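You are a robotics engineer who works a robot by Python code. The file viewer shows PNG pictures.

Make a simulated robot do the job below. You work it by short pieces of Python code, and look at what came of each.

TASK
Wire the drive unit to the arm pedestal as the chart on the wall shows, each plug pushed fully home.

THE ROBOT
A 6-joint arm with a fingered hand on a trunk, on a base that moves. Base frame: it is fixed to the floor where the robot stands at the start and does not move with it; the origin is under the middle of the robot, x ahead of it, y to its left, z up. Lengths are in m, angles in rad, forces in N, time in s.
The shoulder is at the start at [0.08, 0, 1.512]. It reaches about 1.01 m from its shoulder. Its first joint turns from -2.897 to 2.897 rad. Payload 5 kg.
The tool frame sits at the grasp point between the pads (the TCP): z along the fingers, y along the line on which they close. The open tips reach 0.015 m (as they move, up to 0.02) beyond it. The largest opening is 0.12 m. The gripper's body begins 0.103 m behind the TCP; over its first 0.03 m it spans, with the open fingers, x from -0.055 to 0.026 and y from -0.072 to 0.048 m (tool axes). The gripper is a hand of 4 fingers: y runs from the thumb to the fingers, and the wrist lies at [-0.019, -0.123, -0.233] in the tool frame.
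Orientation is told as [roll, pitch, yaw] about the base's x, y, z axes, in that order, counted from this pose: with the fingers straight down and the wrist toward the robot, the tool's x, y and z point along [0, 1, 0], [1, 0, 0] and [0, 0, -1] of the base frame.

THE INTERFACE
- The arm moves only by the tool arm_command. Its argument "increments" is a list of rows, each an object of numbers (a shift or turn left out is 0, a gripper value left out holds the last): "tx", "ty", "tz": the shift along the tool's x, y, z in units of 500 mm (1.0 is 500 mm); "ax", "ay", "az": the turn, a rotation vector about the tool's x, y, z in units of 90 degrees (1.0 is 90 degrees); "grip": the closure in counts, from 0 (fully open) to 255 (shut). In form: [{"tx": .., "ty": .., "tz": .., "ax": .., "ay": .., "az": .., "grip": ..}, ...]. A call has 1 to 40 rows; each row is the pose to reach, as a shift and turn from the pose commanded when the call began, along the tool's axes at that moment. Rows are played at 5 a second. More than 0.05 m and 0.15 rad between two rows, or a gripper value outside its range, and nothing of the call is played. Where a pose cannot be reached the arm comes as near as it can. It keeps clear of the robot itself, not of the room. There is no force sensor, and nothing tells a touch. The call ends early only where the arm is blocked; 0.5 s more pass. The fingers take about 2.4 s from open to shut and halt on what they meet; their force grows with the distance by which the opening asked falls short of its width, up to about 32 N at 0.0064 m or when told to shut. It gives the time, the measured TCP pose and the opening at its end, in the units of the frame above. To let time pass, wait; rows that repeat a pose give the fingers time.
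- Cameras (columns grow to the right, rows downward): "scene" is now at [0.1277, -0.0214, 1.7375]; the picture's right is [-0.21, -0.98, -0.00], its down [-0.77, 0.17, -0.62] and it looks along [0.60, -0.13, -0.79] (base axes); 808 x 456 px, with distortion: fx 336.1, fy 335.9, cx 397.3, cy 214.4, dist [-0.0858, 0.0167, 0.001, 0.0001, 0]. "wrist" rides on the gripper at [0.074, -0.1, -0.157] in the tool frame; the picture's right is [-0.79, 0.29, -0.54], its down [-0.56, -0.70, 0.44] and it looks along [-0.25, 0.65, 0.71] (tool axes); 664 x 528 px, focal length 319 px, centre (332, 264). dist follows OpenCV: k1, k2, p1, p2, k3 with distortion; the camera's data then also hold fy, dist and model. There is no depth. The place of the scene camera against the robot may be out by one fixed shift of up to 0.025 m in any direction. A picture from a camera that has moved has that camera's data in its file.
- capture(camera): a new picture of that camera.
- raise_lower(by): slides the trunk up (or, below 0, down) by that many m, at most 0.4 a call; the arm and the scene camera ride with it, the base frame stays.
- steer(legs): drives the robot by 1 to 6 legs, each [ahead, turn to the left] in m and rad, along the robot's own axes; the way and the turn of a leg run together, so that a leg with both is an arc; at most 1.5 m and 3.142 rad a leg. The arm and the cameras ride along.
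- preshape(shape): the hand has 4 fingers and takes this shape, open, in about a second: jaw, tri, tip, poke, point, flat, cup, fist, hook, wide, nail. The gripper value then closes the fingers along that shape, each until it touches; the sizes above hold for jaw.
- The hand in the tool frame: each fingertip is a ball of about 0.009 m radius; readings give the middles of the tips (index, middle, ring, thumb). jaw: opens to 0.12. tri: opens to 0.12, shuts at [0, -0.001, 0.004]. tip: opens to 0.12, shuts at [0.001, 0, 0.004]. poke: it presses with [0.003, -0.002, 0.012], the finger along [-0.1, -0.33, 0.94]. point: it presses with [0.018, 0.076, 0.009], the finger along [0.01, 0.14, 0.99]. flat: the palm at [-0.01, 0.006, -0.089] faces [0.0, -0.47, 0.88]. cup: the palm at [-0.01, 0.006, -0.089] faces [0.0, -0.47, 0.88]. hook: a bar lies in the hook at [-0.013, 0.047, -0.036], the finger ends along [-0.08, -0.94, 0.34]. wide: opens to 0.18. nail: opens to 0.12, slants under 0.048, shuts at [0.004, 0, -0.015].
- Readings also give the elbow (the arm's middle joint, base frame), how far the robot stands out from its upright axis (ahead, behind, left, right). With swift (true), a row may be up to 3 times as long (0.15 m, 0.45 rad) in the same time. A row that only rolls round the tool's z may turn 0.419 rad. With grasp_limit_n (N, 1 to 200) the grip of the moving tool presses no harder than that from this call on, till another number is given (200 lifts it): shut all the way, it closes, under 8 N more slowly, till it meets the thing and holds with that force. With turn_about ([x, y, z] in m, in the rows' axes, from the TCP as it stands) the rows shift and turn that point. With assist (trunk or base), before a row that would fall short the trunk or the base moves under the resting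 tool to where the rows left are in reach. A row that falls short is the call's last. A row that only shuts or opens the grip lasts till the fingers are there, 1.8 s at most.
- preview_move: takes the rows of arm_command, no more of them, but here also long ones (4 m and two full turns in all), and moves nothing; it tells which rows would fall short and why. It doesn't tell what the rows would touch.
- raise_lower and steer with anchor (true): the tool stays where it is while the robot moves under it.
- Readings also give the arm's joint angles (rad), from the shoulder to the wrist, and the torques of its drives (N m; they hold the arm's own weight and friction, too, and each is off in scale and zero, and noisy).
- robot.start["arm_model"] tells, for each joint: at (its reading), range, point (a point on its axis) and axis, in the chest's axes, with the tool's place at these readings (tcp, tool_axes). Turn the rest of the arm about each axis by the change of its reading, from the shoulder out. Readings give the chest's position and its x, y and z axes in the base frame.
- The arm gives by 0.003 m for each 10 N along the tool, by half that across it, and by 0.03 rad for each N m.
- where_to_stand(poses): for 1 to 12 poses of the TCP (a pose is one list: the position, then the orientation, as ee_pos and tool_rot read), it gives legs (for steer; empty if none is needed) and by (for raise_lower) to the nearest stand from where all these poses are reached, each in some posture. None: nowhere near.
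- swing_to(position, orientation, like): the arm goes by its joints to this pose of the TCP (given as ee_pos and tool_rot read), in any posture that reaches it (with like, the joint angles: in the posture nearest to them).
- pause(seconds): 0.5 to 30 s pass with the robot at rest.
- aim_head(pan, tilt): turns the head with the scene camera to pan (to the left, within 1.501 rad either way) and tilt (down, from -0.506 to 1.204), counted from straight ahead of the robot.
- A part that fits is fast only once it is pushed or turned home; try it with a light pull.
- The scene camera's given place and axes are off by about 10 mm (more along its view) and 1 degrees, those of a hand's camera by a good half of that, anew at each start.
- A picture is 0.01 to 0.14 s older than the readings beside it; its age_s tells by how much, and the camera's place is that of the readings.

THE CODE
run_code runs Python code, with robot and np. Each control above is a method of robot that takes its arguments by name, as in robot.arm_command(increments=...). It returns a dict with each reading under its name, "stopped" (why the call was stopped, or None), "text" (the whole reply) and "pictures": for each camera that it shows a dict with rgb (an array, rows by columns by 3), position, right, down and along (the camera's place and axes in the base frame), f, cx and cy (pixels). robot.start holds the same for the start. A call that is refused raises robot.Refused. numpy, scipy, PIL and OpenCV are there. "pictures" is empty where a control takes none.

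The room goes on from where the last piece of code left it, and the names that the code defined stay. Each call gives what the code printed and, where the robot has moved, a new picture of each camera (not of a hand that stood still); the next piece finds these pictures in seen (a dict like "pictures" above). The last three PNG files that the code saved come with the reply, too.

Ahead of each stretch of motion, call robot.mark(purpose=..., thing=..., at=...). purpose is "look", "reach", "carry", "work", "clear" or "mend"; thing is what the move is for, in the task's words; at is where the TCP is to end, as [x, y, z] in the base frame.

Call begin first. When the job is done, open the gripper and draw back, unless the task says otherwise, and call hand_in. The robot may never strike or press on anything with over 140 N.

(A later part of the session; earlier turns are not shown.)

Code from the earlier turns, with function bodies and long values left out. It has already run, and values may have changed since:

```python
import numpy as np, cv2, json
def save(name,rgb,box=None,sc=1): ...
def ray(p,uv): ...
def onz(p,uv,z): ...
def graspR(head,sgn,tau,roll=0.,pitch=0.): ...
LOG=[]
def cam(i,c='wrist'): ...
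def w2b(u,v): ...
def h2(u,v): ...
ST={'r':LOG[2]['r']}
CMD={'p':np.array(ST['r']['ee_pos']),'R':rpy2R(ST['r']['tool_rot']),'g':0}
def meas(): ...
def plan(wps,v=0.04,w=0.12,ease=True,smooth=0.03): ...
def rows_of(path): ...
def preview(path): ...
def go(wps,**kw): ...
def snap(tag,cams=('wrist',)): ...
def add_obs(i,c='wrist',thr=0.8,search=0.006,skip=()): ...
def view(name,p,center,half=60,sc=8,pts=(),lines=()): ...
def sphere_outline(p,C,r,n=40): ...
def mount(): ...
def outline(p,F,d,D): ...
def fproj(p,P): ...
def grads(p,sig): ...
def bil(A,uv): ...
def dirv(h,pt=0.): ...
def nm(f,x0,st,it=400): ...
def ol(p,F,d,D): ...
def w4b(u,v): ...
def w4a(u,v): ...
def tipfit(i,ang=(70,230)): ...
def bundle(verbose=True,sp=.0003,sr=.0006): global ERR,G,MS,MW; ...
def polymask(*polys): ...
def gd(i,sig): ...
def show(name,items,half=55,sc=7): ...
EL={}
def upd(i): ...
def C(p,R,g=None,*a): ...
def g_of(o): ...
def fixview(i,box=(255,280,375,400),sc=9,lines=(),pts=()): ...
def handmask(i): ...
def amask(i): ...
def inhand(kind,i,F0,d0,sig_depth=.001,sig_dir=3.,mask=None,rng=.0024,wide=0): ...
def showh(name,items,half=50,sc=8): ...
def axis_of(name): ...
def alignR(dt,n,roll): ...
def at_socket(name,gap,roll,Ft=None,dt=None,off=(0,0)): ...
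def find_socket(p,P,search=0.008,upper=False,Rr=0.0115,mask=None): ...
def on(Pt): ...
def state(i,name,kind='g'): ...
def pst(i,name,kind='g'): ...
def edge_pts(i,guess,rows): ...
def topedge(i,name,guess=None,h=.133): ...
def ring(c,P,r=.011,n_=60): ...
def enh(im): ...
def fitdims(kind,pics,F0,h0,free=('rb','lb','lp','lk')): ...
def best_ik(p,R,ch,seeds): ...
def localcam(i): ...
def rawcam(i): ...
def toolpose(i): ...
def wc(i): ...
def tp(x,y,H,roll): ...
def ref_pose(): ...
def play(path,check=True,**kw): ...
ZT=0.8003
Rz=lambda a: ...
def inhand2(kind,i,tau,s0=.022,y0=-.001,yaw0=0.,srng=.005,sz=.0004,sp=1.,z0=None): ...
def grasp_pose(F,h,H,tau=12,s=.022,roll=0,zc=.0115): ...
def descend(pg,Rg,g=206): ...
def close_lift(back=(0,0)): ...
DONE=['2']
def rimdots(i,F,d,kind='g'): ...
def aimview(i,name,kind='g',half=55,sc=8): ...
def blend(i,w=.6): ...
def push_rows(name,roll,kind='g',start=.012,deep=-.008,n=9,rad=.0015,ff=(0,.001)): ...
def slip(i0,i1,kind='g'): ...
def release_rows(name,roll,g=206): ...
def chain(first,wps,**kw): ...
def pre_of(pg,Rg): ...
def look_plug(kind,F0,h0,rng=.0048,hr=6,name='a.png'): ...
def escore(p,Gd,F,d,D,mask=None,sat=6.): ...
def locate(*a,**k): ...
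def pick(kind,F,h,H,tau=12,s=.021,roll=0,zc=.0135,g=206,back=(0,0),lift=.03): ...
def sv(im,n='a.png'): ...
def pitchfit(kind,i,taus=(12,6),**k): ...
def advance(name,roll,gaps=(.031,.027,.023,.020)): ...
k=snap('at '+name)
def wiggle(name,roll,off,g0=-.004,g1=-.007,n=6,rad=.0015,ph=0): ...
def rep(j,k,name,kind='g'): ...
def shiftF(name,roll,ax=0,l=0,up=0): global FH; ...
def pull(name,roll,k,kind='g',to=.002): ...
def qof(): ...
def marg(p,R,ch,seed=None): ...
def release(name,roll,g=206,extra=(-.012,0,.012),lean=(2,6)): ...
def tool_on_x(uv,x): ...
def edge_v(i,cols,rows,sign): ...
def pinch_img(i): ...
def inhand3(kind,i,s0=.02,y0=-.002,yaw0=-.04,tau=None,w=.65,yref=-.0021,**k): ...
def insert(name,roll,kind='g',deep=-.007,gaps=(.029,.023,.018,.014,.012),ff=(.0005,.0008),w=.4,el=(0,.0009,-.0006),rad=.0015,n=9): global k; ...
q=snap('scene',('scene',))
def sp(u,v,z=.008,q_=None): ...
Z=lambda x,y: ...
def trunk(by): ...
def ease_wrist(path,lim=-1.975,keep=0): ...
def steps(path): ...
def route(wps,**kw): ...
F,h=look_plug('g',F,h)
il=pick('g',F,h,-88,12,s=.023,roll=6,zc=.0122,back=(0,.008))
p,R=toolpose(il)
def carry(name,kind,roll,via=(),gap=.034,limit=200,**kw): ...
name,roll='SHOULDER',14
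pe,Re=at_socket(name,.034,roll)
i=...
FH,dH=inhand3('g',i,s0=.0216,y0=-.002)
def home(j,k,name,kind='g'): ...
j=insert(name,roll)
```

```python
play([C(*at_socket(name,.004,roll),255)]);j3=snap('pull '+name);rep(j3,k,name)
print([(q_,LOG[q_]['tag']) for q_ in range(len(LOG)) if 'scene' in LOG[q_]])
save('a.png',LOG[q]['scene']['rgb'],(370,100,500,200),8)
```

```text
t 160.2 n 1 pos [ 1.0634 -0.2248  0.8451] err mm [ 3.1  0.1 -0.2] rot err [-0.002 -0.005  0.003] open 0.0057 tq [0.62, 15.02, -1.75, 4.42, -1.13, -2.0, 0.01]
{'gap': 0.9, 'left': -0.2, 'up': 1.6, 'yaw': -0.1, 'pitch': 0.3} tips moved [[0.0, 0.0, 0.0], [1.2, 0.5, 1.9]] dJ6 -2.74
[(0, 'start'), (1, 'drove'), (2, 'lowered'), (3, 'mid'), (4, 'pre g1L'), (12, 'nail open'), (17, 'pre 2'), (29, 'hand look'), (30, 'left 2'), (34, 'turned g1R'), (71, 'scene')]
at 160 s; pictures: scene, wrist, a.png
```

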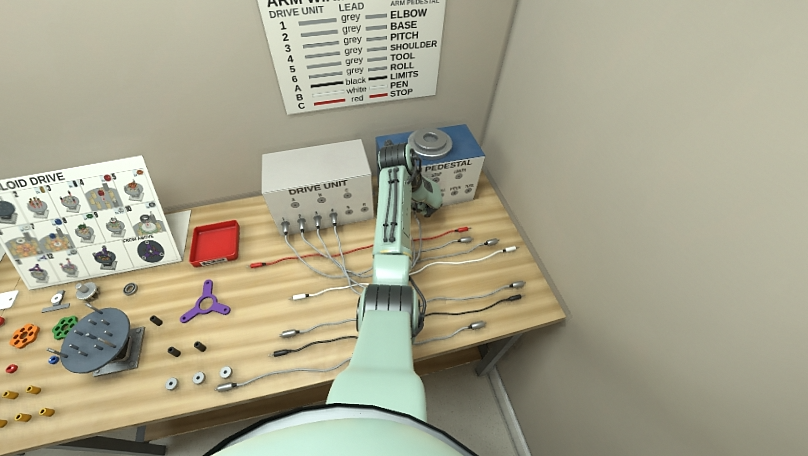

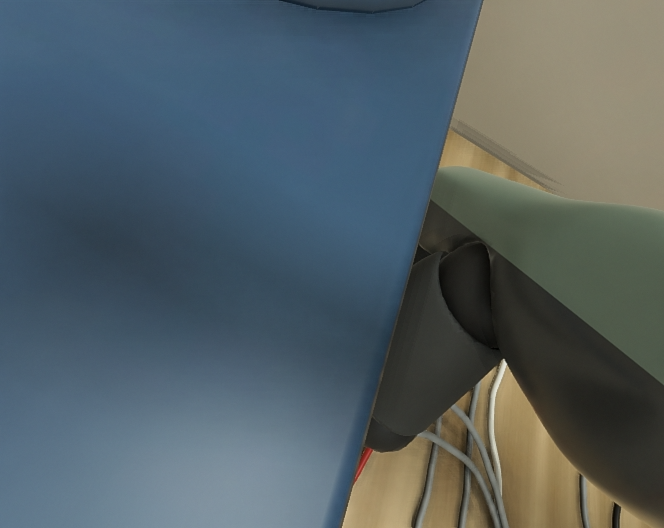

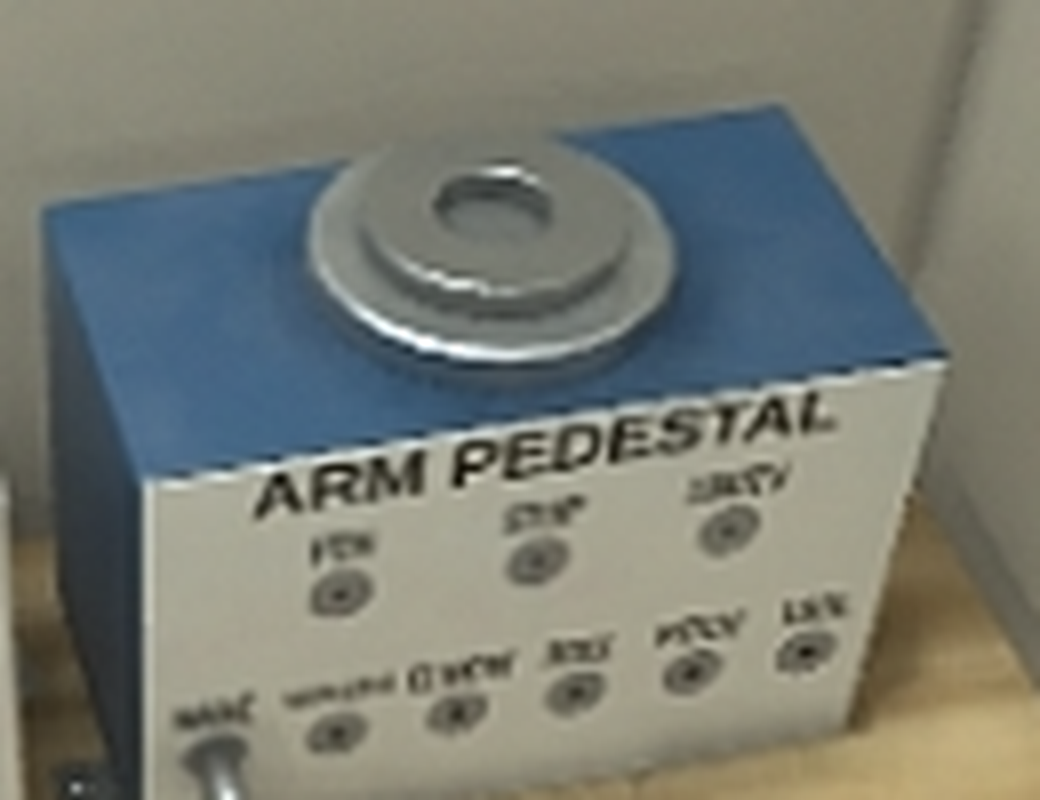

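```python
DONE.append('SHOULDER')
cs=cam(q,'scene');Zp=lambda x,y:np.array([370+x/8-.44,100+y/8-.44])
def onx(c,uv,x):
    o,d=ray(c,np.array(uv,float));return o+d*(x-o[0])/d[0]
fl=onx(cs,Zp(145,482),1.0862);fr=onx(cs,Zp(948,358),1.0917);print(fl,fr);zt=.5*(fl[2]+fr[2])
for u in ((45,212),(780,105),(505,392)): print(onz(cs,Zp(*u),zt))
xb=onz(cs,Zp(505,392),zt)[0];a=onx(cs,Zp(505,358),xb);print('disc top',a)
for u in ((305,240),(680,250),(500,320)): print(onz(cs,Zp(*u),a[2]))
b=onx(cs,Zp(500,292),onz(cs,Zp(500,320),a[2])[0]);print('upper',b)
for u in ((360,205),(632,215),(492,203)): print(onz(cs,Zp(*u),b[2]))
for nm_ in ('SHOULDER','ELBOW','ROLL','PITCH','TOOL'):
    for rl in (14,22):
        p_,R_=at_socket(nm_,-.003,rl);print(nm_,rl,'cam',(p_+R_@[.074,-.1,-.157]).round(3),'wrist',(p_+R_@[-.019,-.123,-.233]).round(3))
save('a.png',LOG[4]['scene']['rgb'],(150,150,330,330),5)
save('b.png',LOG[30]['scene']['rgb'],None,2)
```

```text
[ 1.0862 -0.1555  0.9897] [ 1.0917 -0.43    0.9896]
[ 1.2297 -0.1507  0.9896]
[ 1.2395 -0.4266  0.9896]
[ 1.1044 -0.2791  0.9896]
disc top [ 1.1044 -0.2777  1.004 ]
[ 1.1772 -0.2299  1.004 ]
[ 1.1468 -0.3524  1.004 ]
[ 1.1232 -0.2817  1.004 ]
upper [ 1.1232 -0.2806  1.0156]
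[ 1.1771 -0.2483  1.0156]
[ 1.1538 -0.3361  1.0156]
[ 1.1693 -0.2919  1.0156]
SHOULDER 14 cam [ 1.118 -0.171  1.031] wrist [ 1.015 -0.16   1.095]
SHOULDER 22 cam [ 1.118 -0.196  1.036] wrist [ 1.015 -0.194  1.102]
ELBOW 14 cam [ 1.119 -0.216  1.031] wrist [ 1.016 -0.205  1.095]
ELBOW 22 cam [ 1.119 -0.241  1.036] wrist [ 1.016 -0.239  1.102]
ROLL 14 cam [ 1.12  -0.261  1.031] wrist [ 1.017 -0.25   1.095]
ROLL 22 cam [ 1.12  -0.286  1.036] wrist [ 1.017 -0.284  1.102]
PITCH 14 cam [ 1.121 -0.306  1.031] wrist [ 1.017 -0.295  1.095]
PITCH 22 cam [ 1.121 -0.331  1.036] wrist [ 1.018 -0.329  1.102]
TOOL 14 cam [ 1.121 -0.351  1.031] wrist [ 1.018 -0.34   1.095]
TOOL 22 cam [ 1.122 -0.376  1.036] wrist [ 1.019 -0.374  1.102]
at 160 s; pictures: a.png, b.png
```

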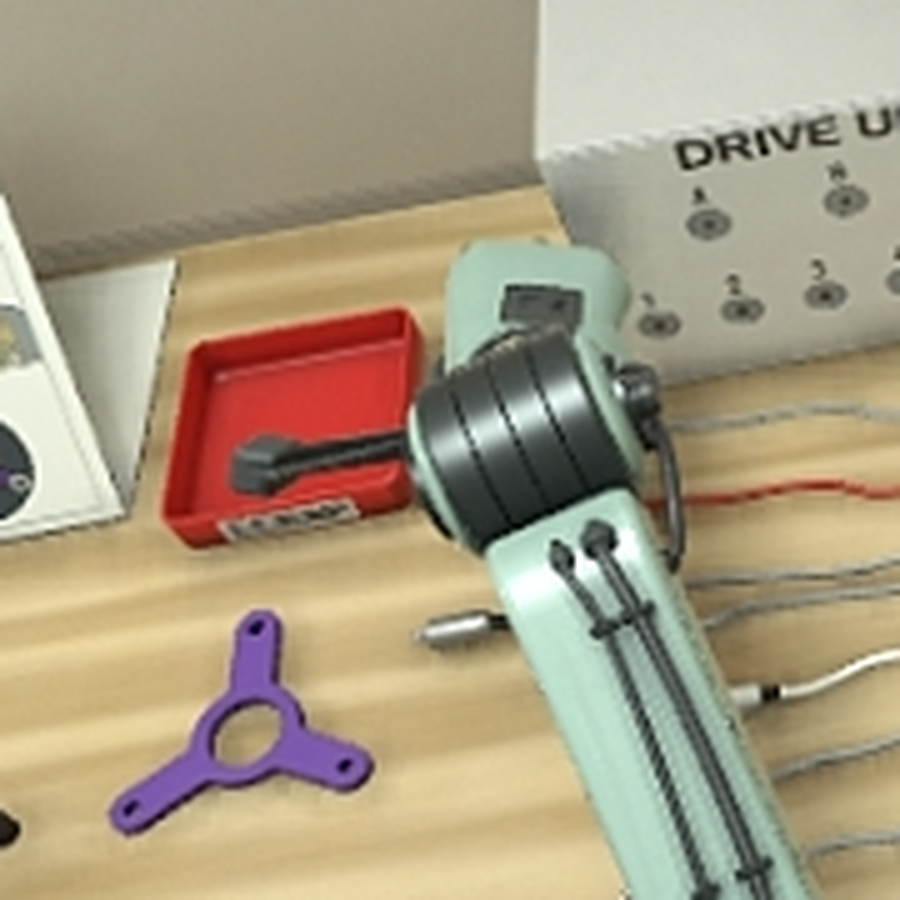

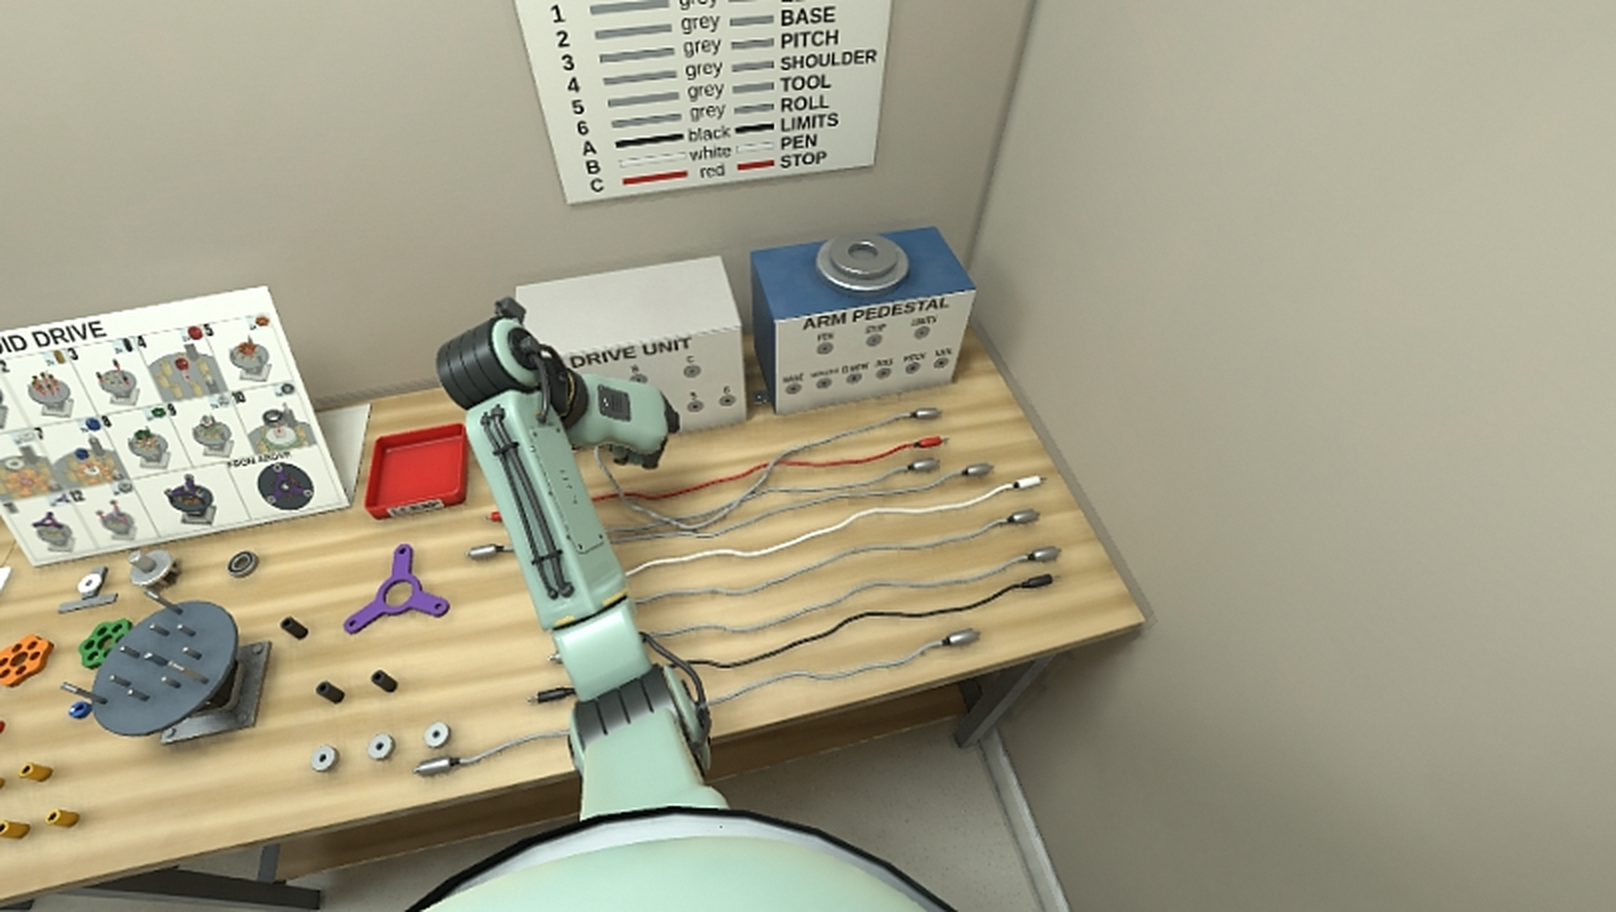

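```python
def goto_plug(prev,proll,kind,F,h,H,roll,via,thing,tau=12,s=.023,zc=.012,g=206,**kw):
    EL['p']=np.array([0,.0006,-.0006])
    pg,Rg=grasp_pose(F,h,H,tau,s,roll,zc)
    rel=release(prev,proll);p0=rel[-1][0]
    wps=[C(p0+np.array(a) if np.abs(a).max()<.3 else a,b,g) for a,b in via]+[C(pre_of(pg,Rg),Rg,g)]
    sv_=dict(CMD);CMD['p'],CMD['R'],CMD['g']=rel[-1][:3]
    try: path=route(wps,**kw)
    finally: CMD.update(sv_)
    t=robot.preview_move(increments=rows_of((rel+path)[:40]))['text']
    if 'every row' not in t: raise RuntimeError(t)
    play(rel);robot.mark(purpose="reach",thing=thing,at=[float(v) for v in pg]);play(path)
    return look_plug(kind,F,h)
F,h=goto_plug('SHOULDER',14,'g',np.array([.948,-.368,ZT+.008]),np.radians(-94),-82,9,[((-.04,-.012,.008),graspR(-6,1,15,13)),([.955,-.30,.875],graspR(-50,1,13,10))],"right plug of the lead in socket 1")
```

```text
t 162.5 n 5 pos [ 1.0481 -0.2256  0.8791] err mm [0.2 1.4 2.4] rot err [-0.002 -0.003 -0.001] open 0.0241 tq [0.05, 16.03, -1.66, 5.48, -0.71, 0.87, 0.22]
t 165.6 n 13 pos [ 0.9493 -0.3382  0.8347] err mm [-1.5 -0.7 -0.3] rot err [ 0.003 -0.001 -0.001] open 0.0238 tq [0.4, 18.53, -1.87, 4.17, -1.06, -0.98, 0.32]
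plug [ 0.9496 -0.3689  0.8083] -92.8 25.7 0 sockets
at 166 s; pictures: scene, wrist, a.png
```

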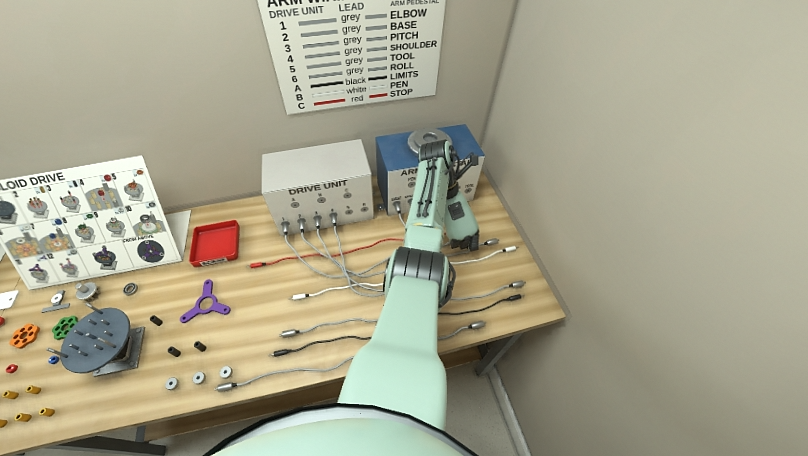

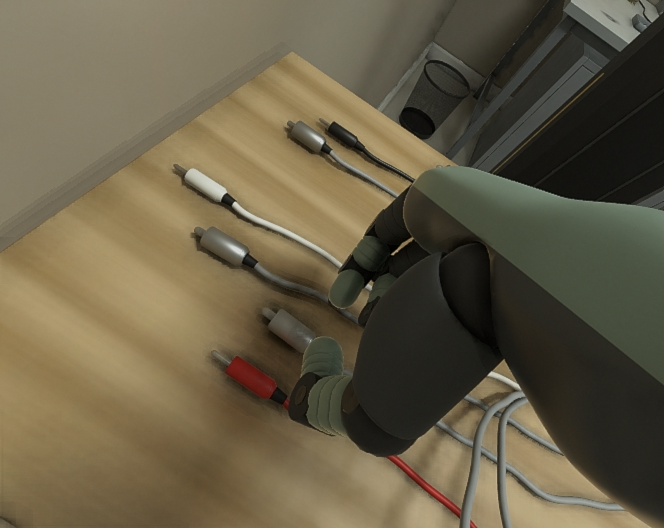

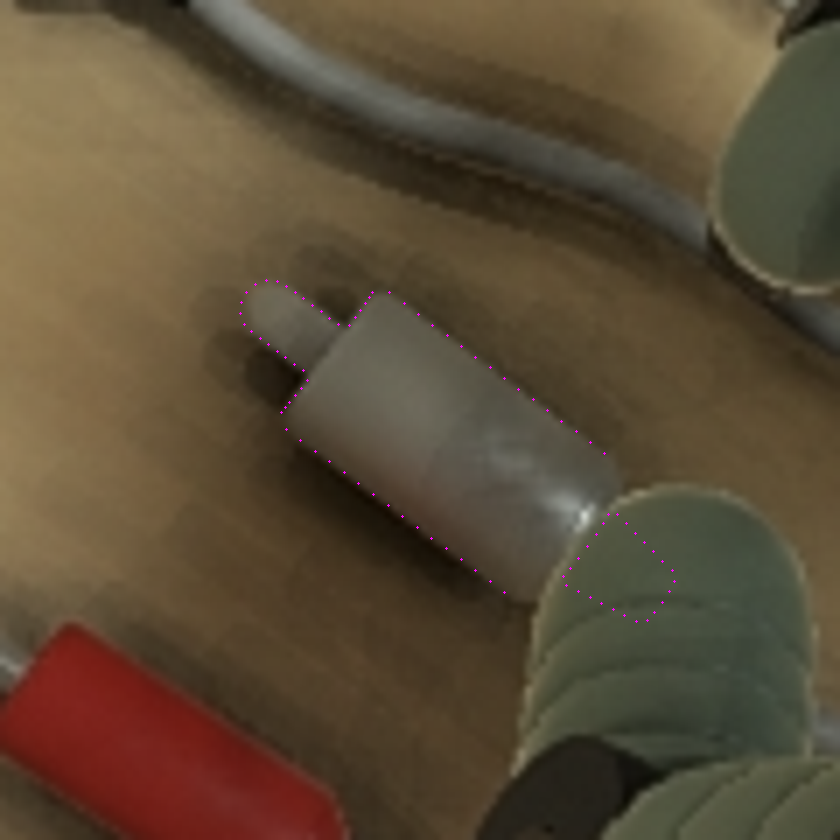

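```python
il=pick('g',F,h,-83,12,s=.023,roll=9,zc=.0128,back=(0,.006))
FH,dH=inhand2('g',il,11);print(rimdots(il,FH,dH),pinch_img(il))
p,R=toolpose(il);show('a.png',[(il,'g',p+R@FH,R@dH)],50,8)
```

```text
t 167.2 n 6 pos [ 0.9546 -0.345   0.7986] err mm [-0.3  0.6  1.5] rot err [-0.003  0.005  0.003] open 0.0238 tq [0.02, 17.63, -1.6, 3.3, -0.7, -1.03, 0.22]
down off [0.5 0.5 1.3]
t 169.6 n 5 pos [ 0.9538 -0.339   0.8268] err mm [-1.1  0.6 -0.3] rot err [-0.003  0.004  0.001] open 0.0072 tq [0.79, 18.57, -2.4, 4.0, -1.12, -1.13, 0.3]
in hand: s 21.1 y -3.8 yaw 0.1 dz 0.0 dpitch 0.1 score 30.7
(np.float64(-0.2), -0.072) (328.53924560546875, 278.7623291015625)
at 170 s; pictures: scene, wrist, a.png
```

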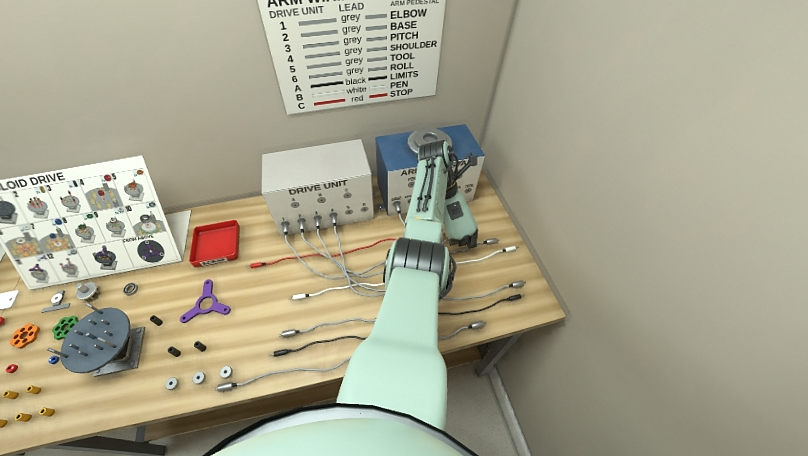

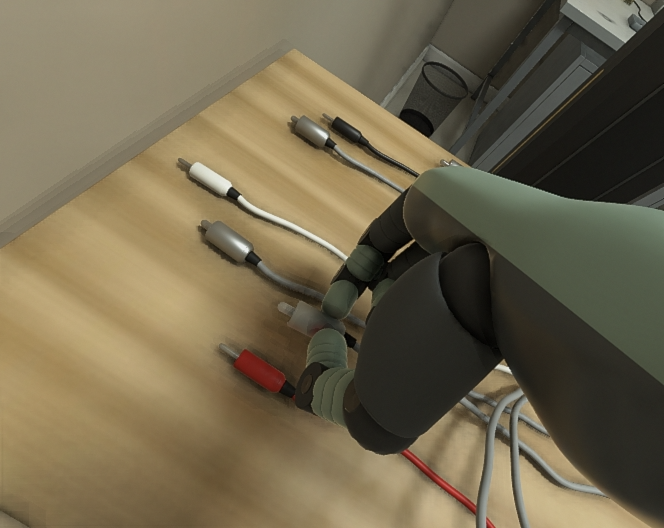

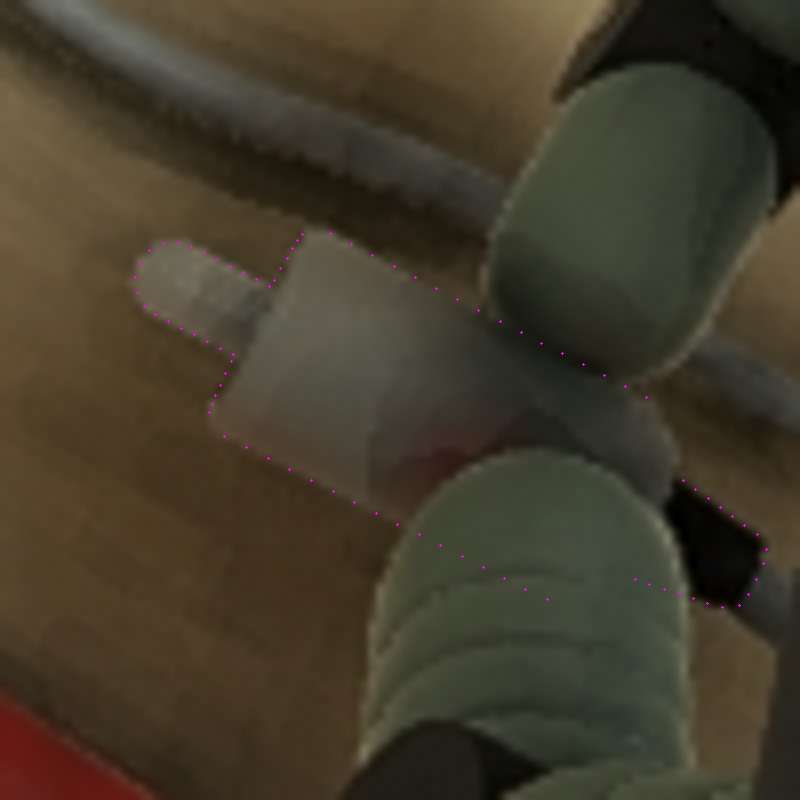

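```python
name,roll='ELBOW',16
EL['p']=np.array([0,.0005,-.0005])
pe,Re=at_socket(name,.034,roll);print(pe)
i=carry(name,'g',roll,via=[([.958,-.322,.848],graspR(-62,1,12,10)),([.985,-.288,.857],graspR(-20,1,12,14))])
FH,dH=inhand3('g',i,s0=.0212,y0=-.003,yaw0=0);pst(i,name);sv(aimview(i,name))
```

```text
[ 1.0313 -0.272   0.8446]
t 173.1 n 15 pos [ 1.0304 -0.2722  0.8454] err mm [-0.9  0.3  0.3] rot err [ 0.    -0.001 -0.001] open 0.0042 tq [0.55, 16.53, -1.88, 4.93, -0.73, 0.92, 0.29]
{'ELBOW': 0.84, 'PEN': 0.86}
local [-0.9234  0.4322  0.5234 -0.4388 -0.1865 -0.0365] [0.0048, 0.0101, -0.0139] [0.0025, -0.0158, -0.0162]
in hand: s 21.4 y -3.2 yaw 0.2 dz 0.1 dpitch -0.1 score 31.0
in hand: s 21.2 y -3.3 yaw -3.0 dz 0.0 dpitch 0.2 score 31.0
rim [np.float64(-0.8), np.float64(0.5)] -> tau 10.2
in hand: s 21.3 y -3.2 yaw -0.9 dz 0.0 dpitch -0.1 score 31.1
pinch y -2.7 plug y -3.2 opening 4.2 -> shift [-0.1  0.3  0.5]
{'gap': 35.5, 'left': 0.7, 'up': -0.4, 'yaw': 0.4, 'pitch': 1.4} chest [0.3397, 0.0004, 1.3609]
at 173 s; pictures: scene, wrist, a.png
```

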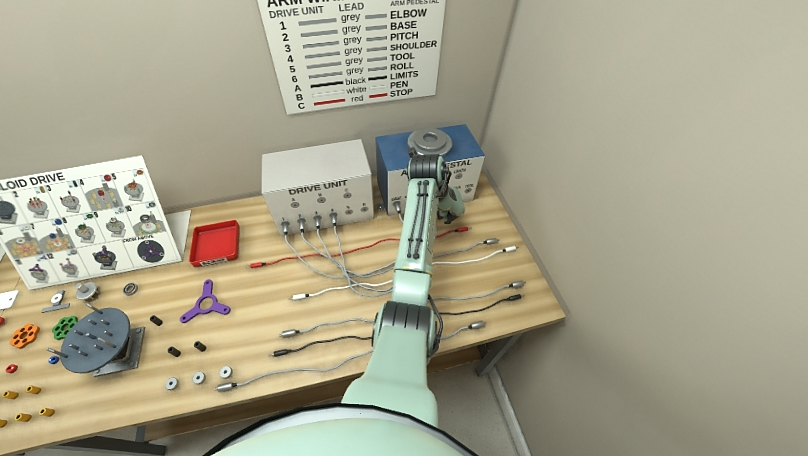

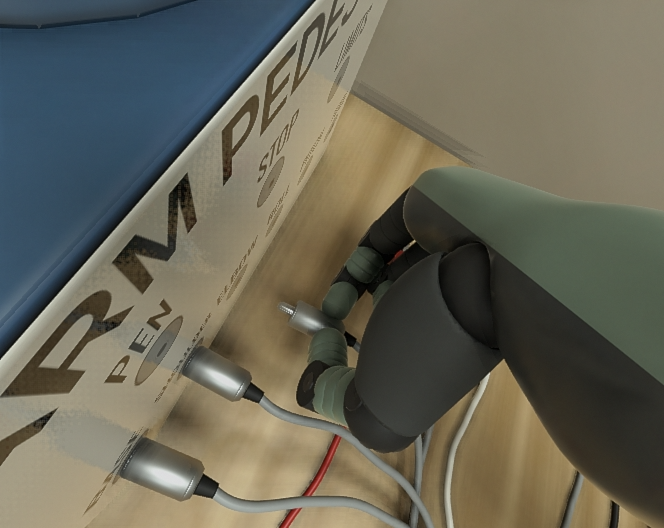

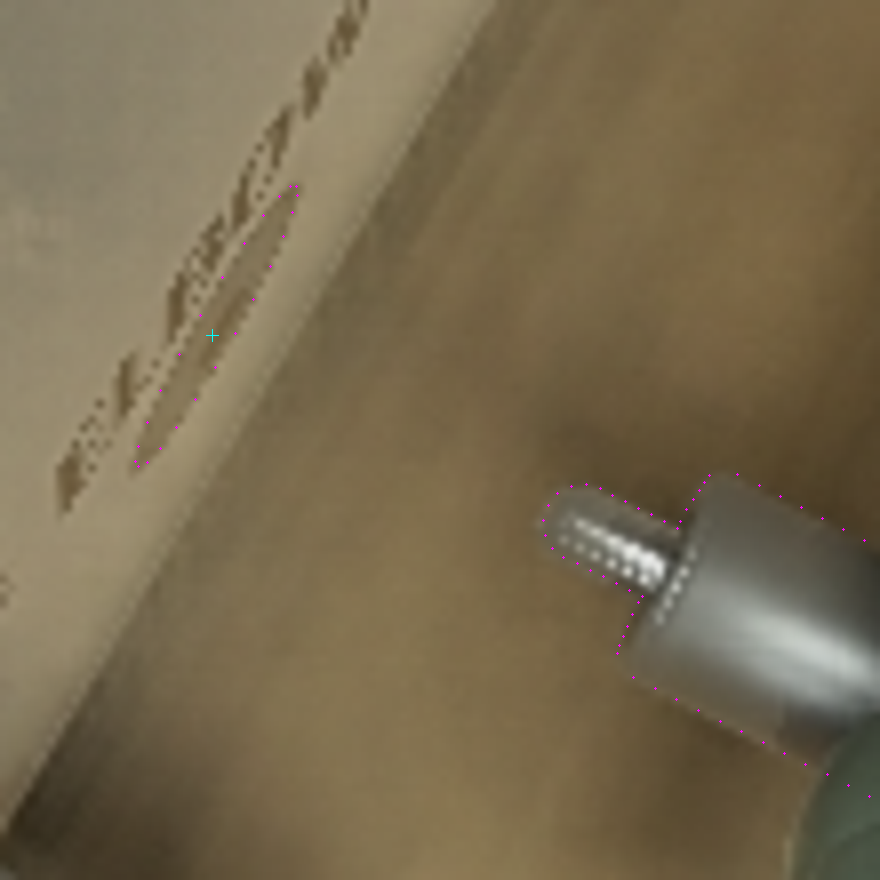

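```python
j=insert(name,roll,el=(-.0008,.0007,-.0008))
if home(j,k,name): j2=pull(name,roll,k,to=.003)
```

```text
t 174.5 n 5 pos [ 1.0545 -0.2713  0.8468] err mm [0.5 0.6 0.5] rot err [ 0.003 -0.003  0.004] open 0.0047 tq [-0.01, 17.46, -1.66, 5.13, -0.78, 0.58, 0.29]
{'gap': 11.0, 'left': -0.1, 'up': 0.8, 'yaw': 0.4, 'pitch': 0.2} chest [0.3398, 0.0004, 1.3609]
t 177.1 n 12 pos [ 1.0678 -0.2705  0.8457] err mm [-4.8  0.4 -1.1] rot err [-0.001  0.001 -0.002] open 0.0035 tq [-1.43, 21.3, -1.97, 6.98, 0.85, 5.36, 0.58]
{'gap': -1.9, 'left': -1.0, 'up': -0.2, 'yaw': 0.0, 'pitch': -0.1} tips moved [[0.2, 0.8, 1.6], [-1.4, 1.1, 0.0]] dJ6 4.78
unloaded hand gap -0.2 force 19
t 178.1 n 3 pos [ 1.0651 -0.2703  0.8471] err mm [2.5 1.3 1.1] rot err [-0.003 -0.002  0.003] open 0.0033 tq [1.97, 16.44, -1.83, 4.21, -1.27, -1.22, 0.01]
{'gap': 0.0, 'left': 0.1, 'up': 1.3, 'yaw': 0.2, 'pitch': 0.1} tips moved [[1.4, 0.2, -0.7], [0.5, 0.5, 0.2]] dJ6 -1.8
at 178 s; pictures: scene, wrist
```

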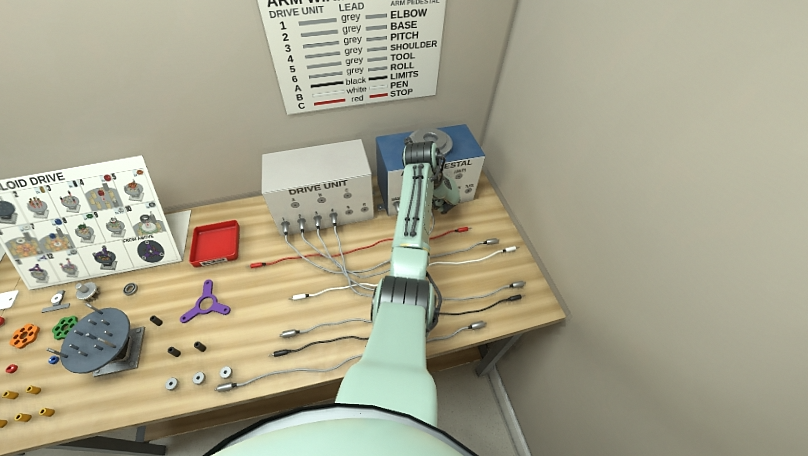

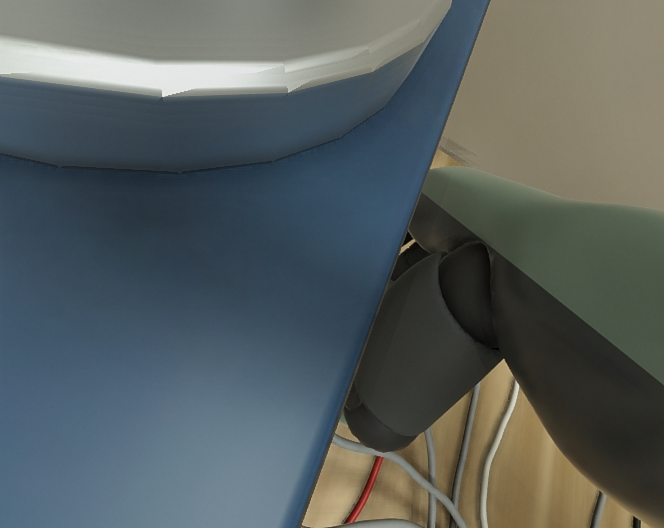

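```python
DONE.append('ELBOW')
F,h=goto_plug('ELBOW',16,'g',np.array([.7845,.170,ZT+.008]),np.radians(90),89,5,[((-.05,.015,.015),graspR(5,1,15,13)),([.88,-.04,.905],graspR(50,1,13,8))],"left plug of the fifth grey lead",v=.046)
```

```text
t 180.3 n 5 pos [ 1.0487 -0.272   0.8792] err mm [-0.5  1.9  1.4] rot err [-0.003 -0.005 -0.001] open 0.0239 tq [0.98, 16.89, -1.37, 4.88, -0.47, 1.16, 0.26]
t 183.5 n 14 pos [0.7829 0.1403 0.8345] err mm [-0.4  1.8 -0.4] rot err [-0.003 -0.    -0.006] open 0.0239 tq [0.64, 3.05, -1.96, 5.2, 0.05, 1.8, 0.32]
plug [0.7851 0.1664 0.8083] 89.2 32.2 5 sockets
at 183 s; pictures: scene, wrist, a.png
```

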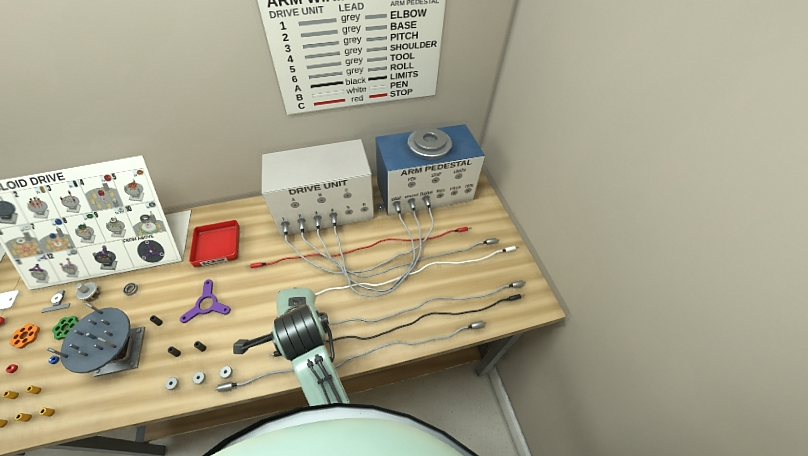

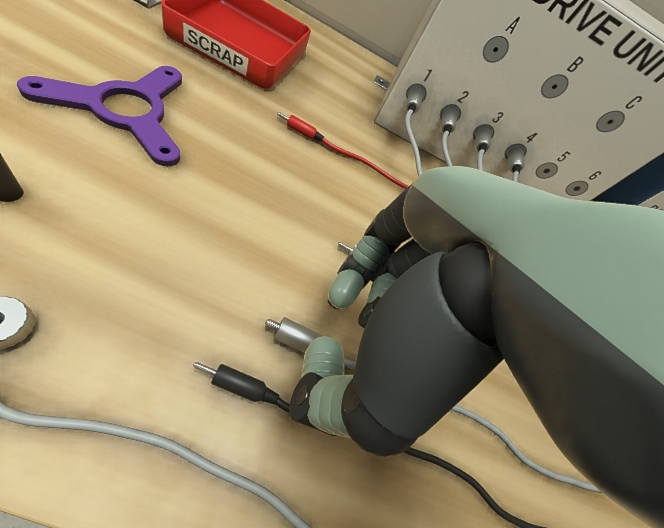

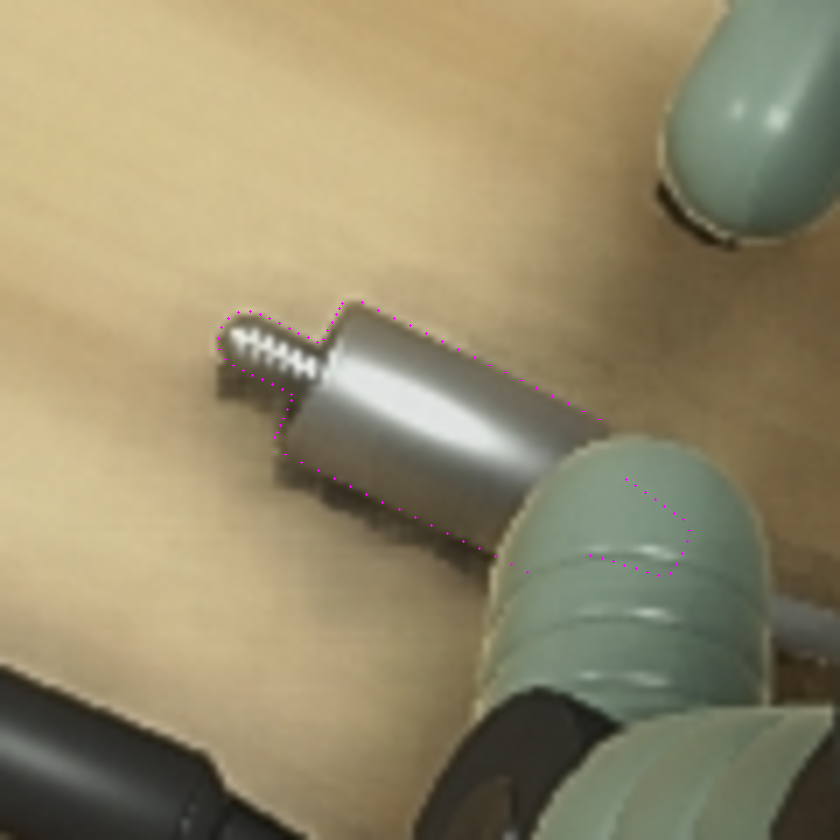

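```python
il=pick('g',F,h,89,12,s=.0235,roll=5,zc=.0125,back=(0,-.006))
FH,dH=inhand2('g',il,11)
if ST['r']['opening']>.004 and .017<np.linalg.norm(FH-[.004,-.002,-.0094])<.026:
    name,roll='5',14
    EL['p']=np.array([0,.0008,-.0005])
    pe,Re=at_socket(name,.034,roll);print(pe)
    i=carry(name,'g',roll,via=[([.80,.105,.865],graspR(74,1,12,6)),([.905,.0,.882],graspR(32,1,13,12)),(pe+[-.028,0.003,.012],graspR(4,1,12,14))])
    FH,dH=inhand3('g',i,s0=.021,y0=-.002);pst(i,name);sv(aimview(i,name))
```

```text
t 184.8 n 6 pos [0.786  0.1405 0.7956] err mm [1.8 0.3 1.3] rot err [-0.    -0.002  0.002] open 0.024 tq [0.07, 2.07, -1.96, 4.58, -0.04, 0.98, 0.2]
down off [ 1.3 -1.4 -0.9]
t 186.8 n 5 pos [0.7836 0.1337 0.8246] err mm [-0.6 -0.5  0.3] rot err [-0.    -0.002 -0.   ] open 0.0103 tq [0.54, 3.57, -2.24, 5.77, 0.09, 1.58, 0.23]
in hand: s 22.0 y -1.0 yaw -3.3 dz -0.1 dpitch 0.2 score 41.6
[ 1.0259 -0.0396  0.8453]
t 190.6 n 16 pos [ 1.0246 -0.0394  0.8437] err mm [-1.3  1.  -2.1] rot err [-0.002  0.004  0.004] open 0.0065 tq [0.52, 13.59, -2.29, 5.09, -1.02, 0.43, 0.23]
{'B': 0.9, 'C': 0.9}
local [-0.5436  1.0299  0.6054 -0.4057  0.1044  0.4926] [0.0059, 0.0105, -0.0152] [0.0035, -0.0144, -0.0177]
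in hand: s 23.0 y -2.0 yaw 0.0 dz 0.0 dpitch -0.1 score 28.9
in hand: s 22.7 y -2.0 yaw -3.4 dz -0.0 dpitch 0.1 score 29.0
rim [np.float64(-1.3), np.float64(0.3)] -> tau 8.6
in hand: s 22.8 y -2.0 yaw -2.0 dz -0.0 dpitch -0.0 score 29.1
pinch y -2.9 plug y -2.0 opening 6.5 -> shift [ 0.3 -0.6 -0.9]
{'gap': 34.4, 'left': 1.9, 'up': 0.4, 'yaw': -1.7, 'pitch': 1.9} chest [0.3395, 0.0018, 1.3613]
at 191 s; pictures: scene, wrist, a.png
```

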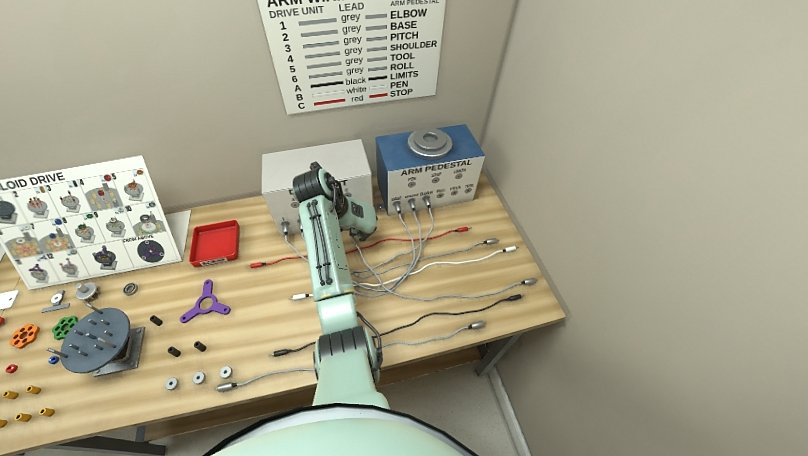

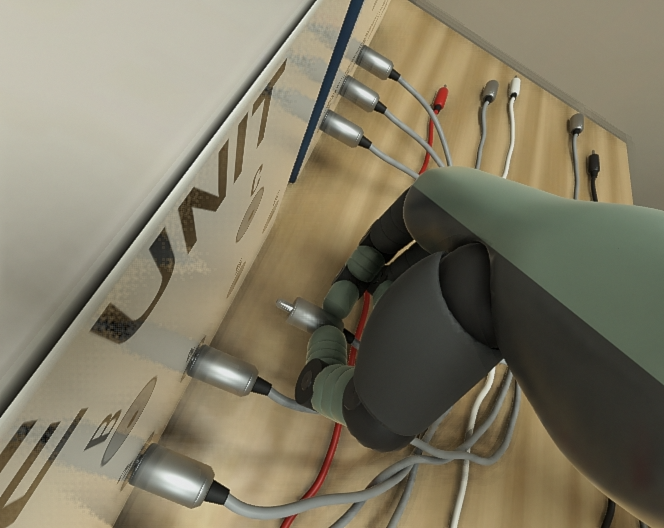

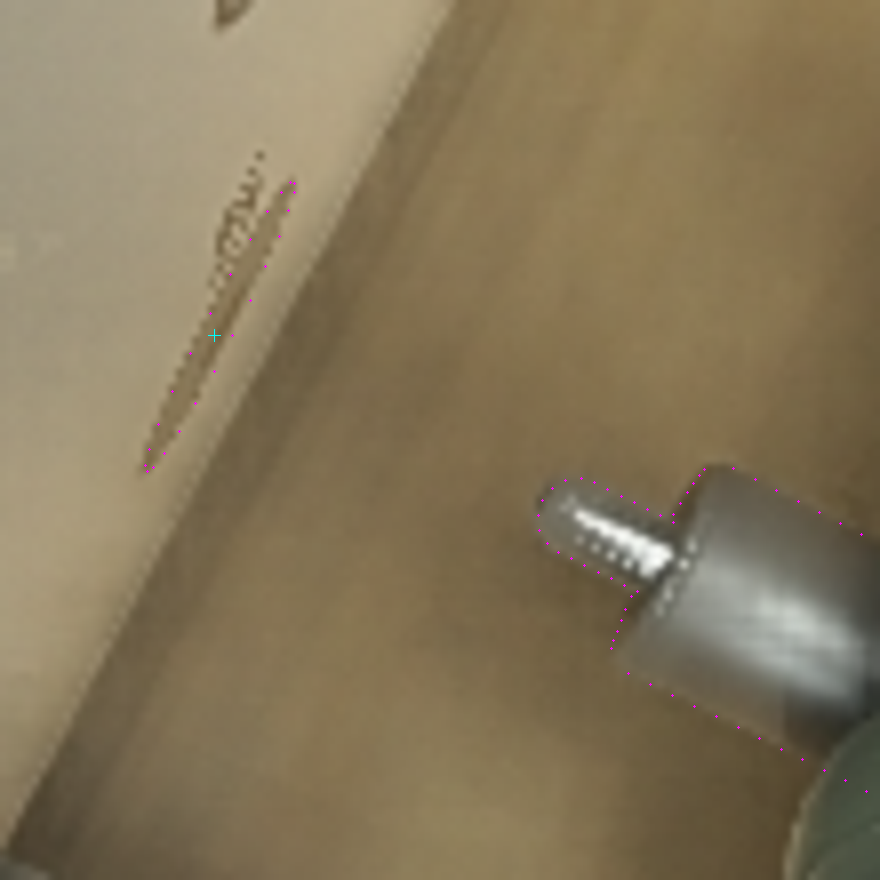

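```python
j=insert(name,roll,el=(-.0003,.0009,-.0007))
if home(j,k,name): j2=pull(name,roll,k,to=.003)
q=snap('scene',('scene',));save('a.png',LOG[q]['scene']['rgb'],(190,330,310,410),8)
```

```text
t 191.9 n 5 pos [ 1.0463 -0.0413  0.8463] err mm [-0.9  0.7  0.8] rot err [-0.     0.001  0.002] open 0.0069 tq [0.48, 15.43, -2.06, 4.76, -0.99, 0.44, 0.28]
{'gap': 12.5, 'left': -0.5, 'up': 2.0, 'yaw': -0.3, 'pitch': 0.1} chest [0.3394, 0.0019, 1.3613]
t 194.4 n 12 pos [ 1.0627 -0.0409  0.845 ] err mm [-3.7  0.1 -0.5] rot err [-0.    -0.    -0.002] open 0.0058 tq [0.98, 19.05, -2.21, 5.98, -0.89, 3.35, 0.5]
{'gap': -3.5, 'left': -1.4, 'up': 1.5, 'yaw': -0.3, 'pitch': 0.2} tips moved [[-0.5, 0.9, 1.1], [-2.9, -0.7, 0.2]] dJ6 2.91
unloaded hand gap -2.5 force 12
t 195.3 n 3 pos [ 1.0582 -0.041   0.8454] err mm [1.8 0.7 0.7] rot err [-0.    -0.003  0.004] open 0.0059 tq [1.45, 13.25, -1.79, 4.53, -1.58, -1.66, 0.14]
{'gap': 0.7, 'left': -0.0, 'up': 1.8, 'yaw': -0.1, 'pitch': 0.4} tips moved [[0.4, -0.9, 1.8], [0.0, -0.8, 0.9]] dJ6 -2.1
at 195 s; pictures: scene, wrist, a.png
```

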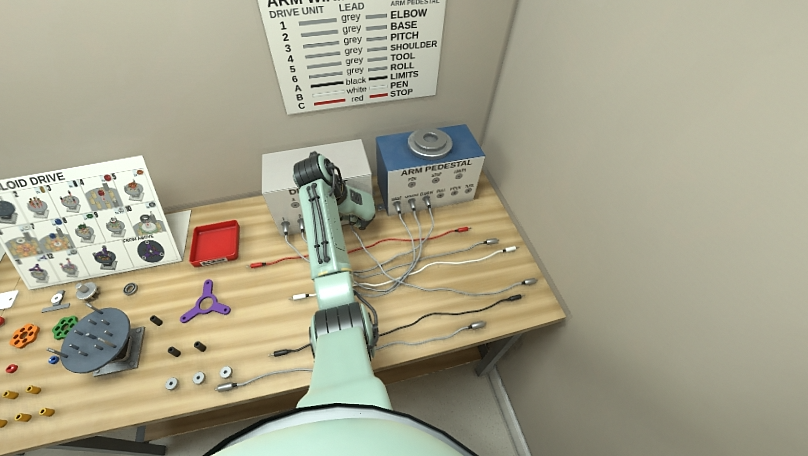

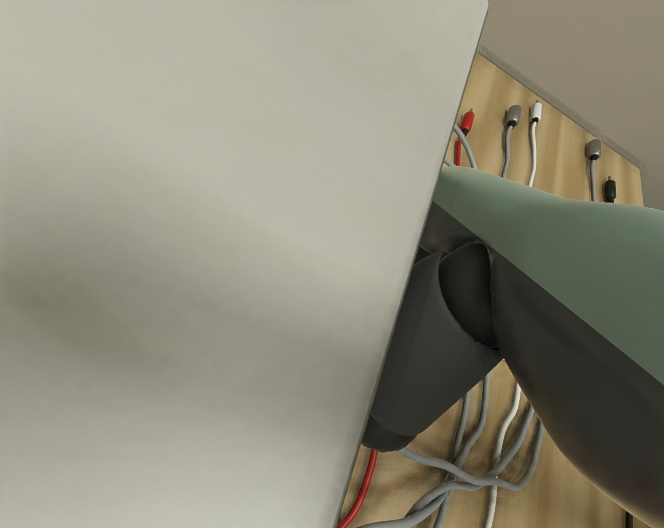

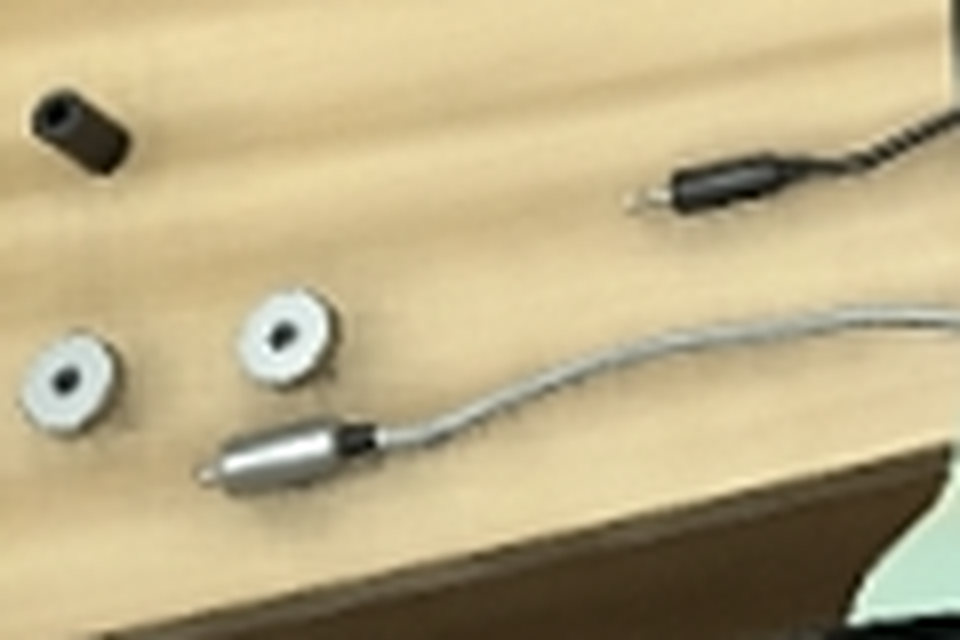

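```python
DONE.append('5')
cs=cam(q,'scene');Zq=lambda x,y:np.array([190+x/8-.44,330+y/8-.44])
A,B=onz(cs,Zq(378,437),ZT+.008),onz(cs,Zq(196,475),ZT+.008);print('plug',A,B,np.degrees(np.arctan2(*(B-A)[1::-1])))
for z in (.005,.01,.015): print(z,onz(cs,Zq(284,336),ZT+z),onz(cs,Zq(66,381),ZT+z),np.linalg.norm(onz(cs,Zq(238,345),ZT+z)-onz(cs,Zq(332,328),ZT+z)))
print('edge',onz(cs,Zq(300,578),ZT))
qq=[q_ for q_ in range(len(LOG)) if LOG[q_]['tag']=='pre grasp'][-1]
save('a.png',LOG[qq]['wrist']['rgb'],(0,260,120,440),6)
c=wc(qq)
for z in (.005,.01,.015):
    Pw=onz(cs,Zq(284,336),ZT+z);print(z,fproj(c,Pw[None])[0])
```

```text
plug [0.6922 0.2701 0.8083] [0.6917 0.3196 0.8083] 90.56006584988725
0.005 [0.7257 0.2986 0.8053] [0.725  0.3595 0.8053] 0.026359529787354435
0.01 [0.7241 0.2966 0.8103] [0.7234 0.3571 0.8103] 0.026193722863141946
0.015 [0.7225 0.2945 0.8153] [0.7218 0.3547 0.8153] 0.02602791593892945
edge [0.6616 0.293  0.8003]
0.005 [  2.7227 318.0911]
0.01 [ -0.8117 319.0518]
0.015 [ -4.5574 320.0699]
at 195 s; pictures: a.png
```

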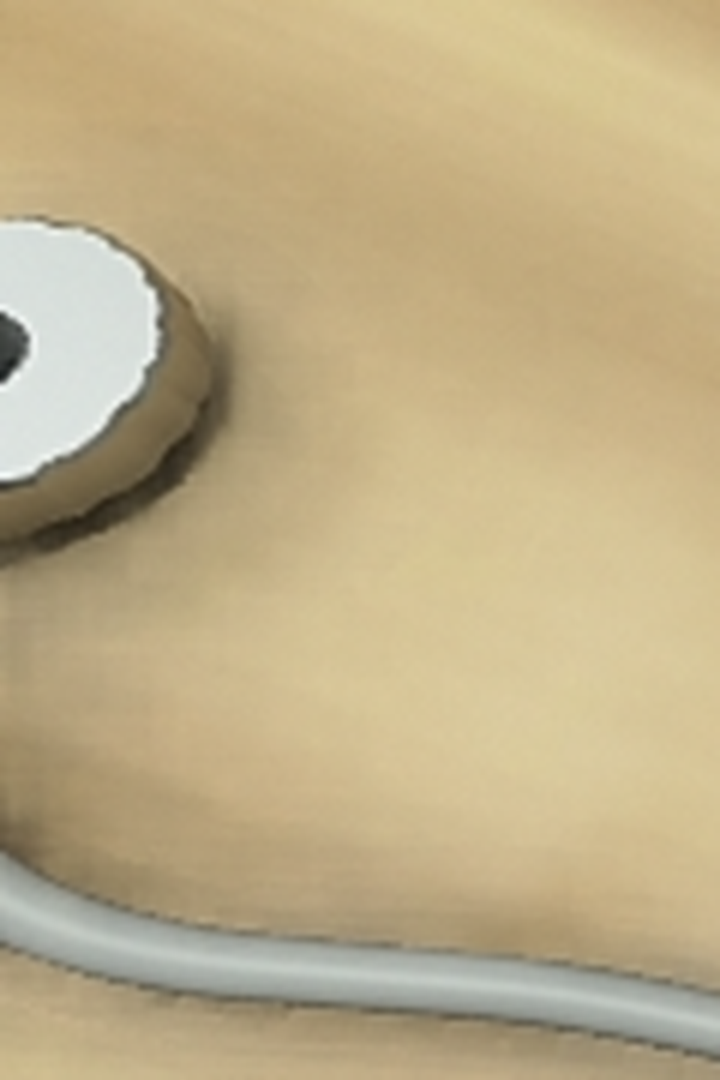

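```python
F,h=goto_plug('5',14,'g',np.array([.6918,.310,ZT+.008]),np.radians(90),78,-5,[((-.05,.015,.015),graspR(5,1,15,12)),([.84,.12,.905],graspR(45,1,13,4))],"left plug of the sixth grey lead",s=.025,g=216,v=.046)
qq=len(LOG)-1;save('b.png',LOG[qq]['wrist']['rgb'],(220,220,400,400),5)
```

```text
t 197.7 n 5 pos [ 1.0432 -0.044   0.8758] err mm [ 0.2 -0.6 -0.8] rot err [ 0.003 -0.002  0.   ] open 0.024 tq [0.45, 13.97, -1.88, 4.39, -0.9, 0.42, 0.21]
t 201.0 n 14 pos [0.6912 0.2763 0.8357] err mm [-1.   0.1  0.7] rot err [ 0.001 -0.001  0.005] open 0.0175 tq [0.87, 2.54, -1.65, 5.27, -1.46, 1.12, 0.21]
plug [0.6908 0.3071 0.8083] 91.7 33.3 2 sockets
at 201 s; pictures: scene, wrist, a.png, b.png
```

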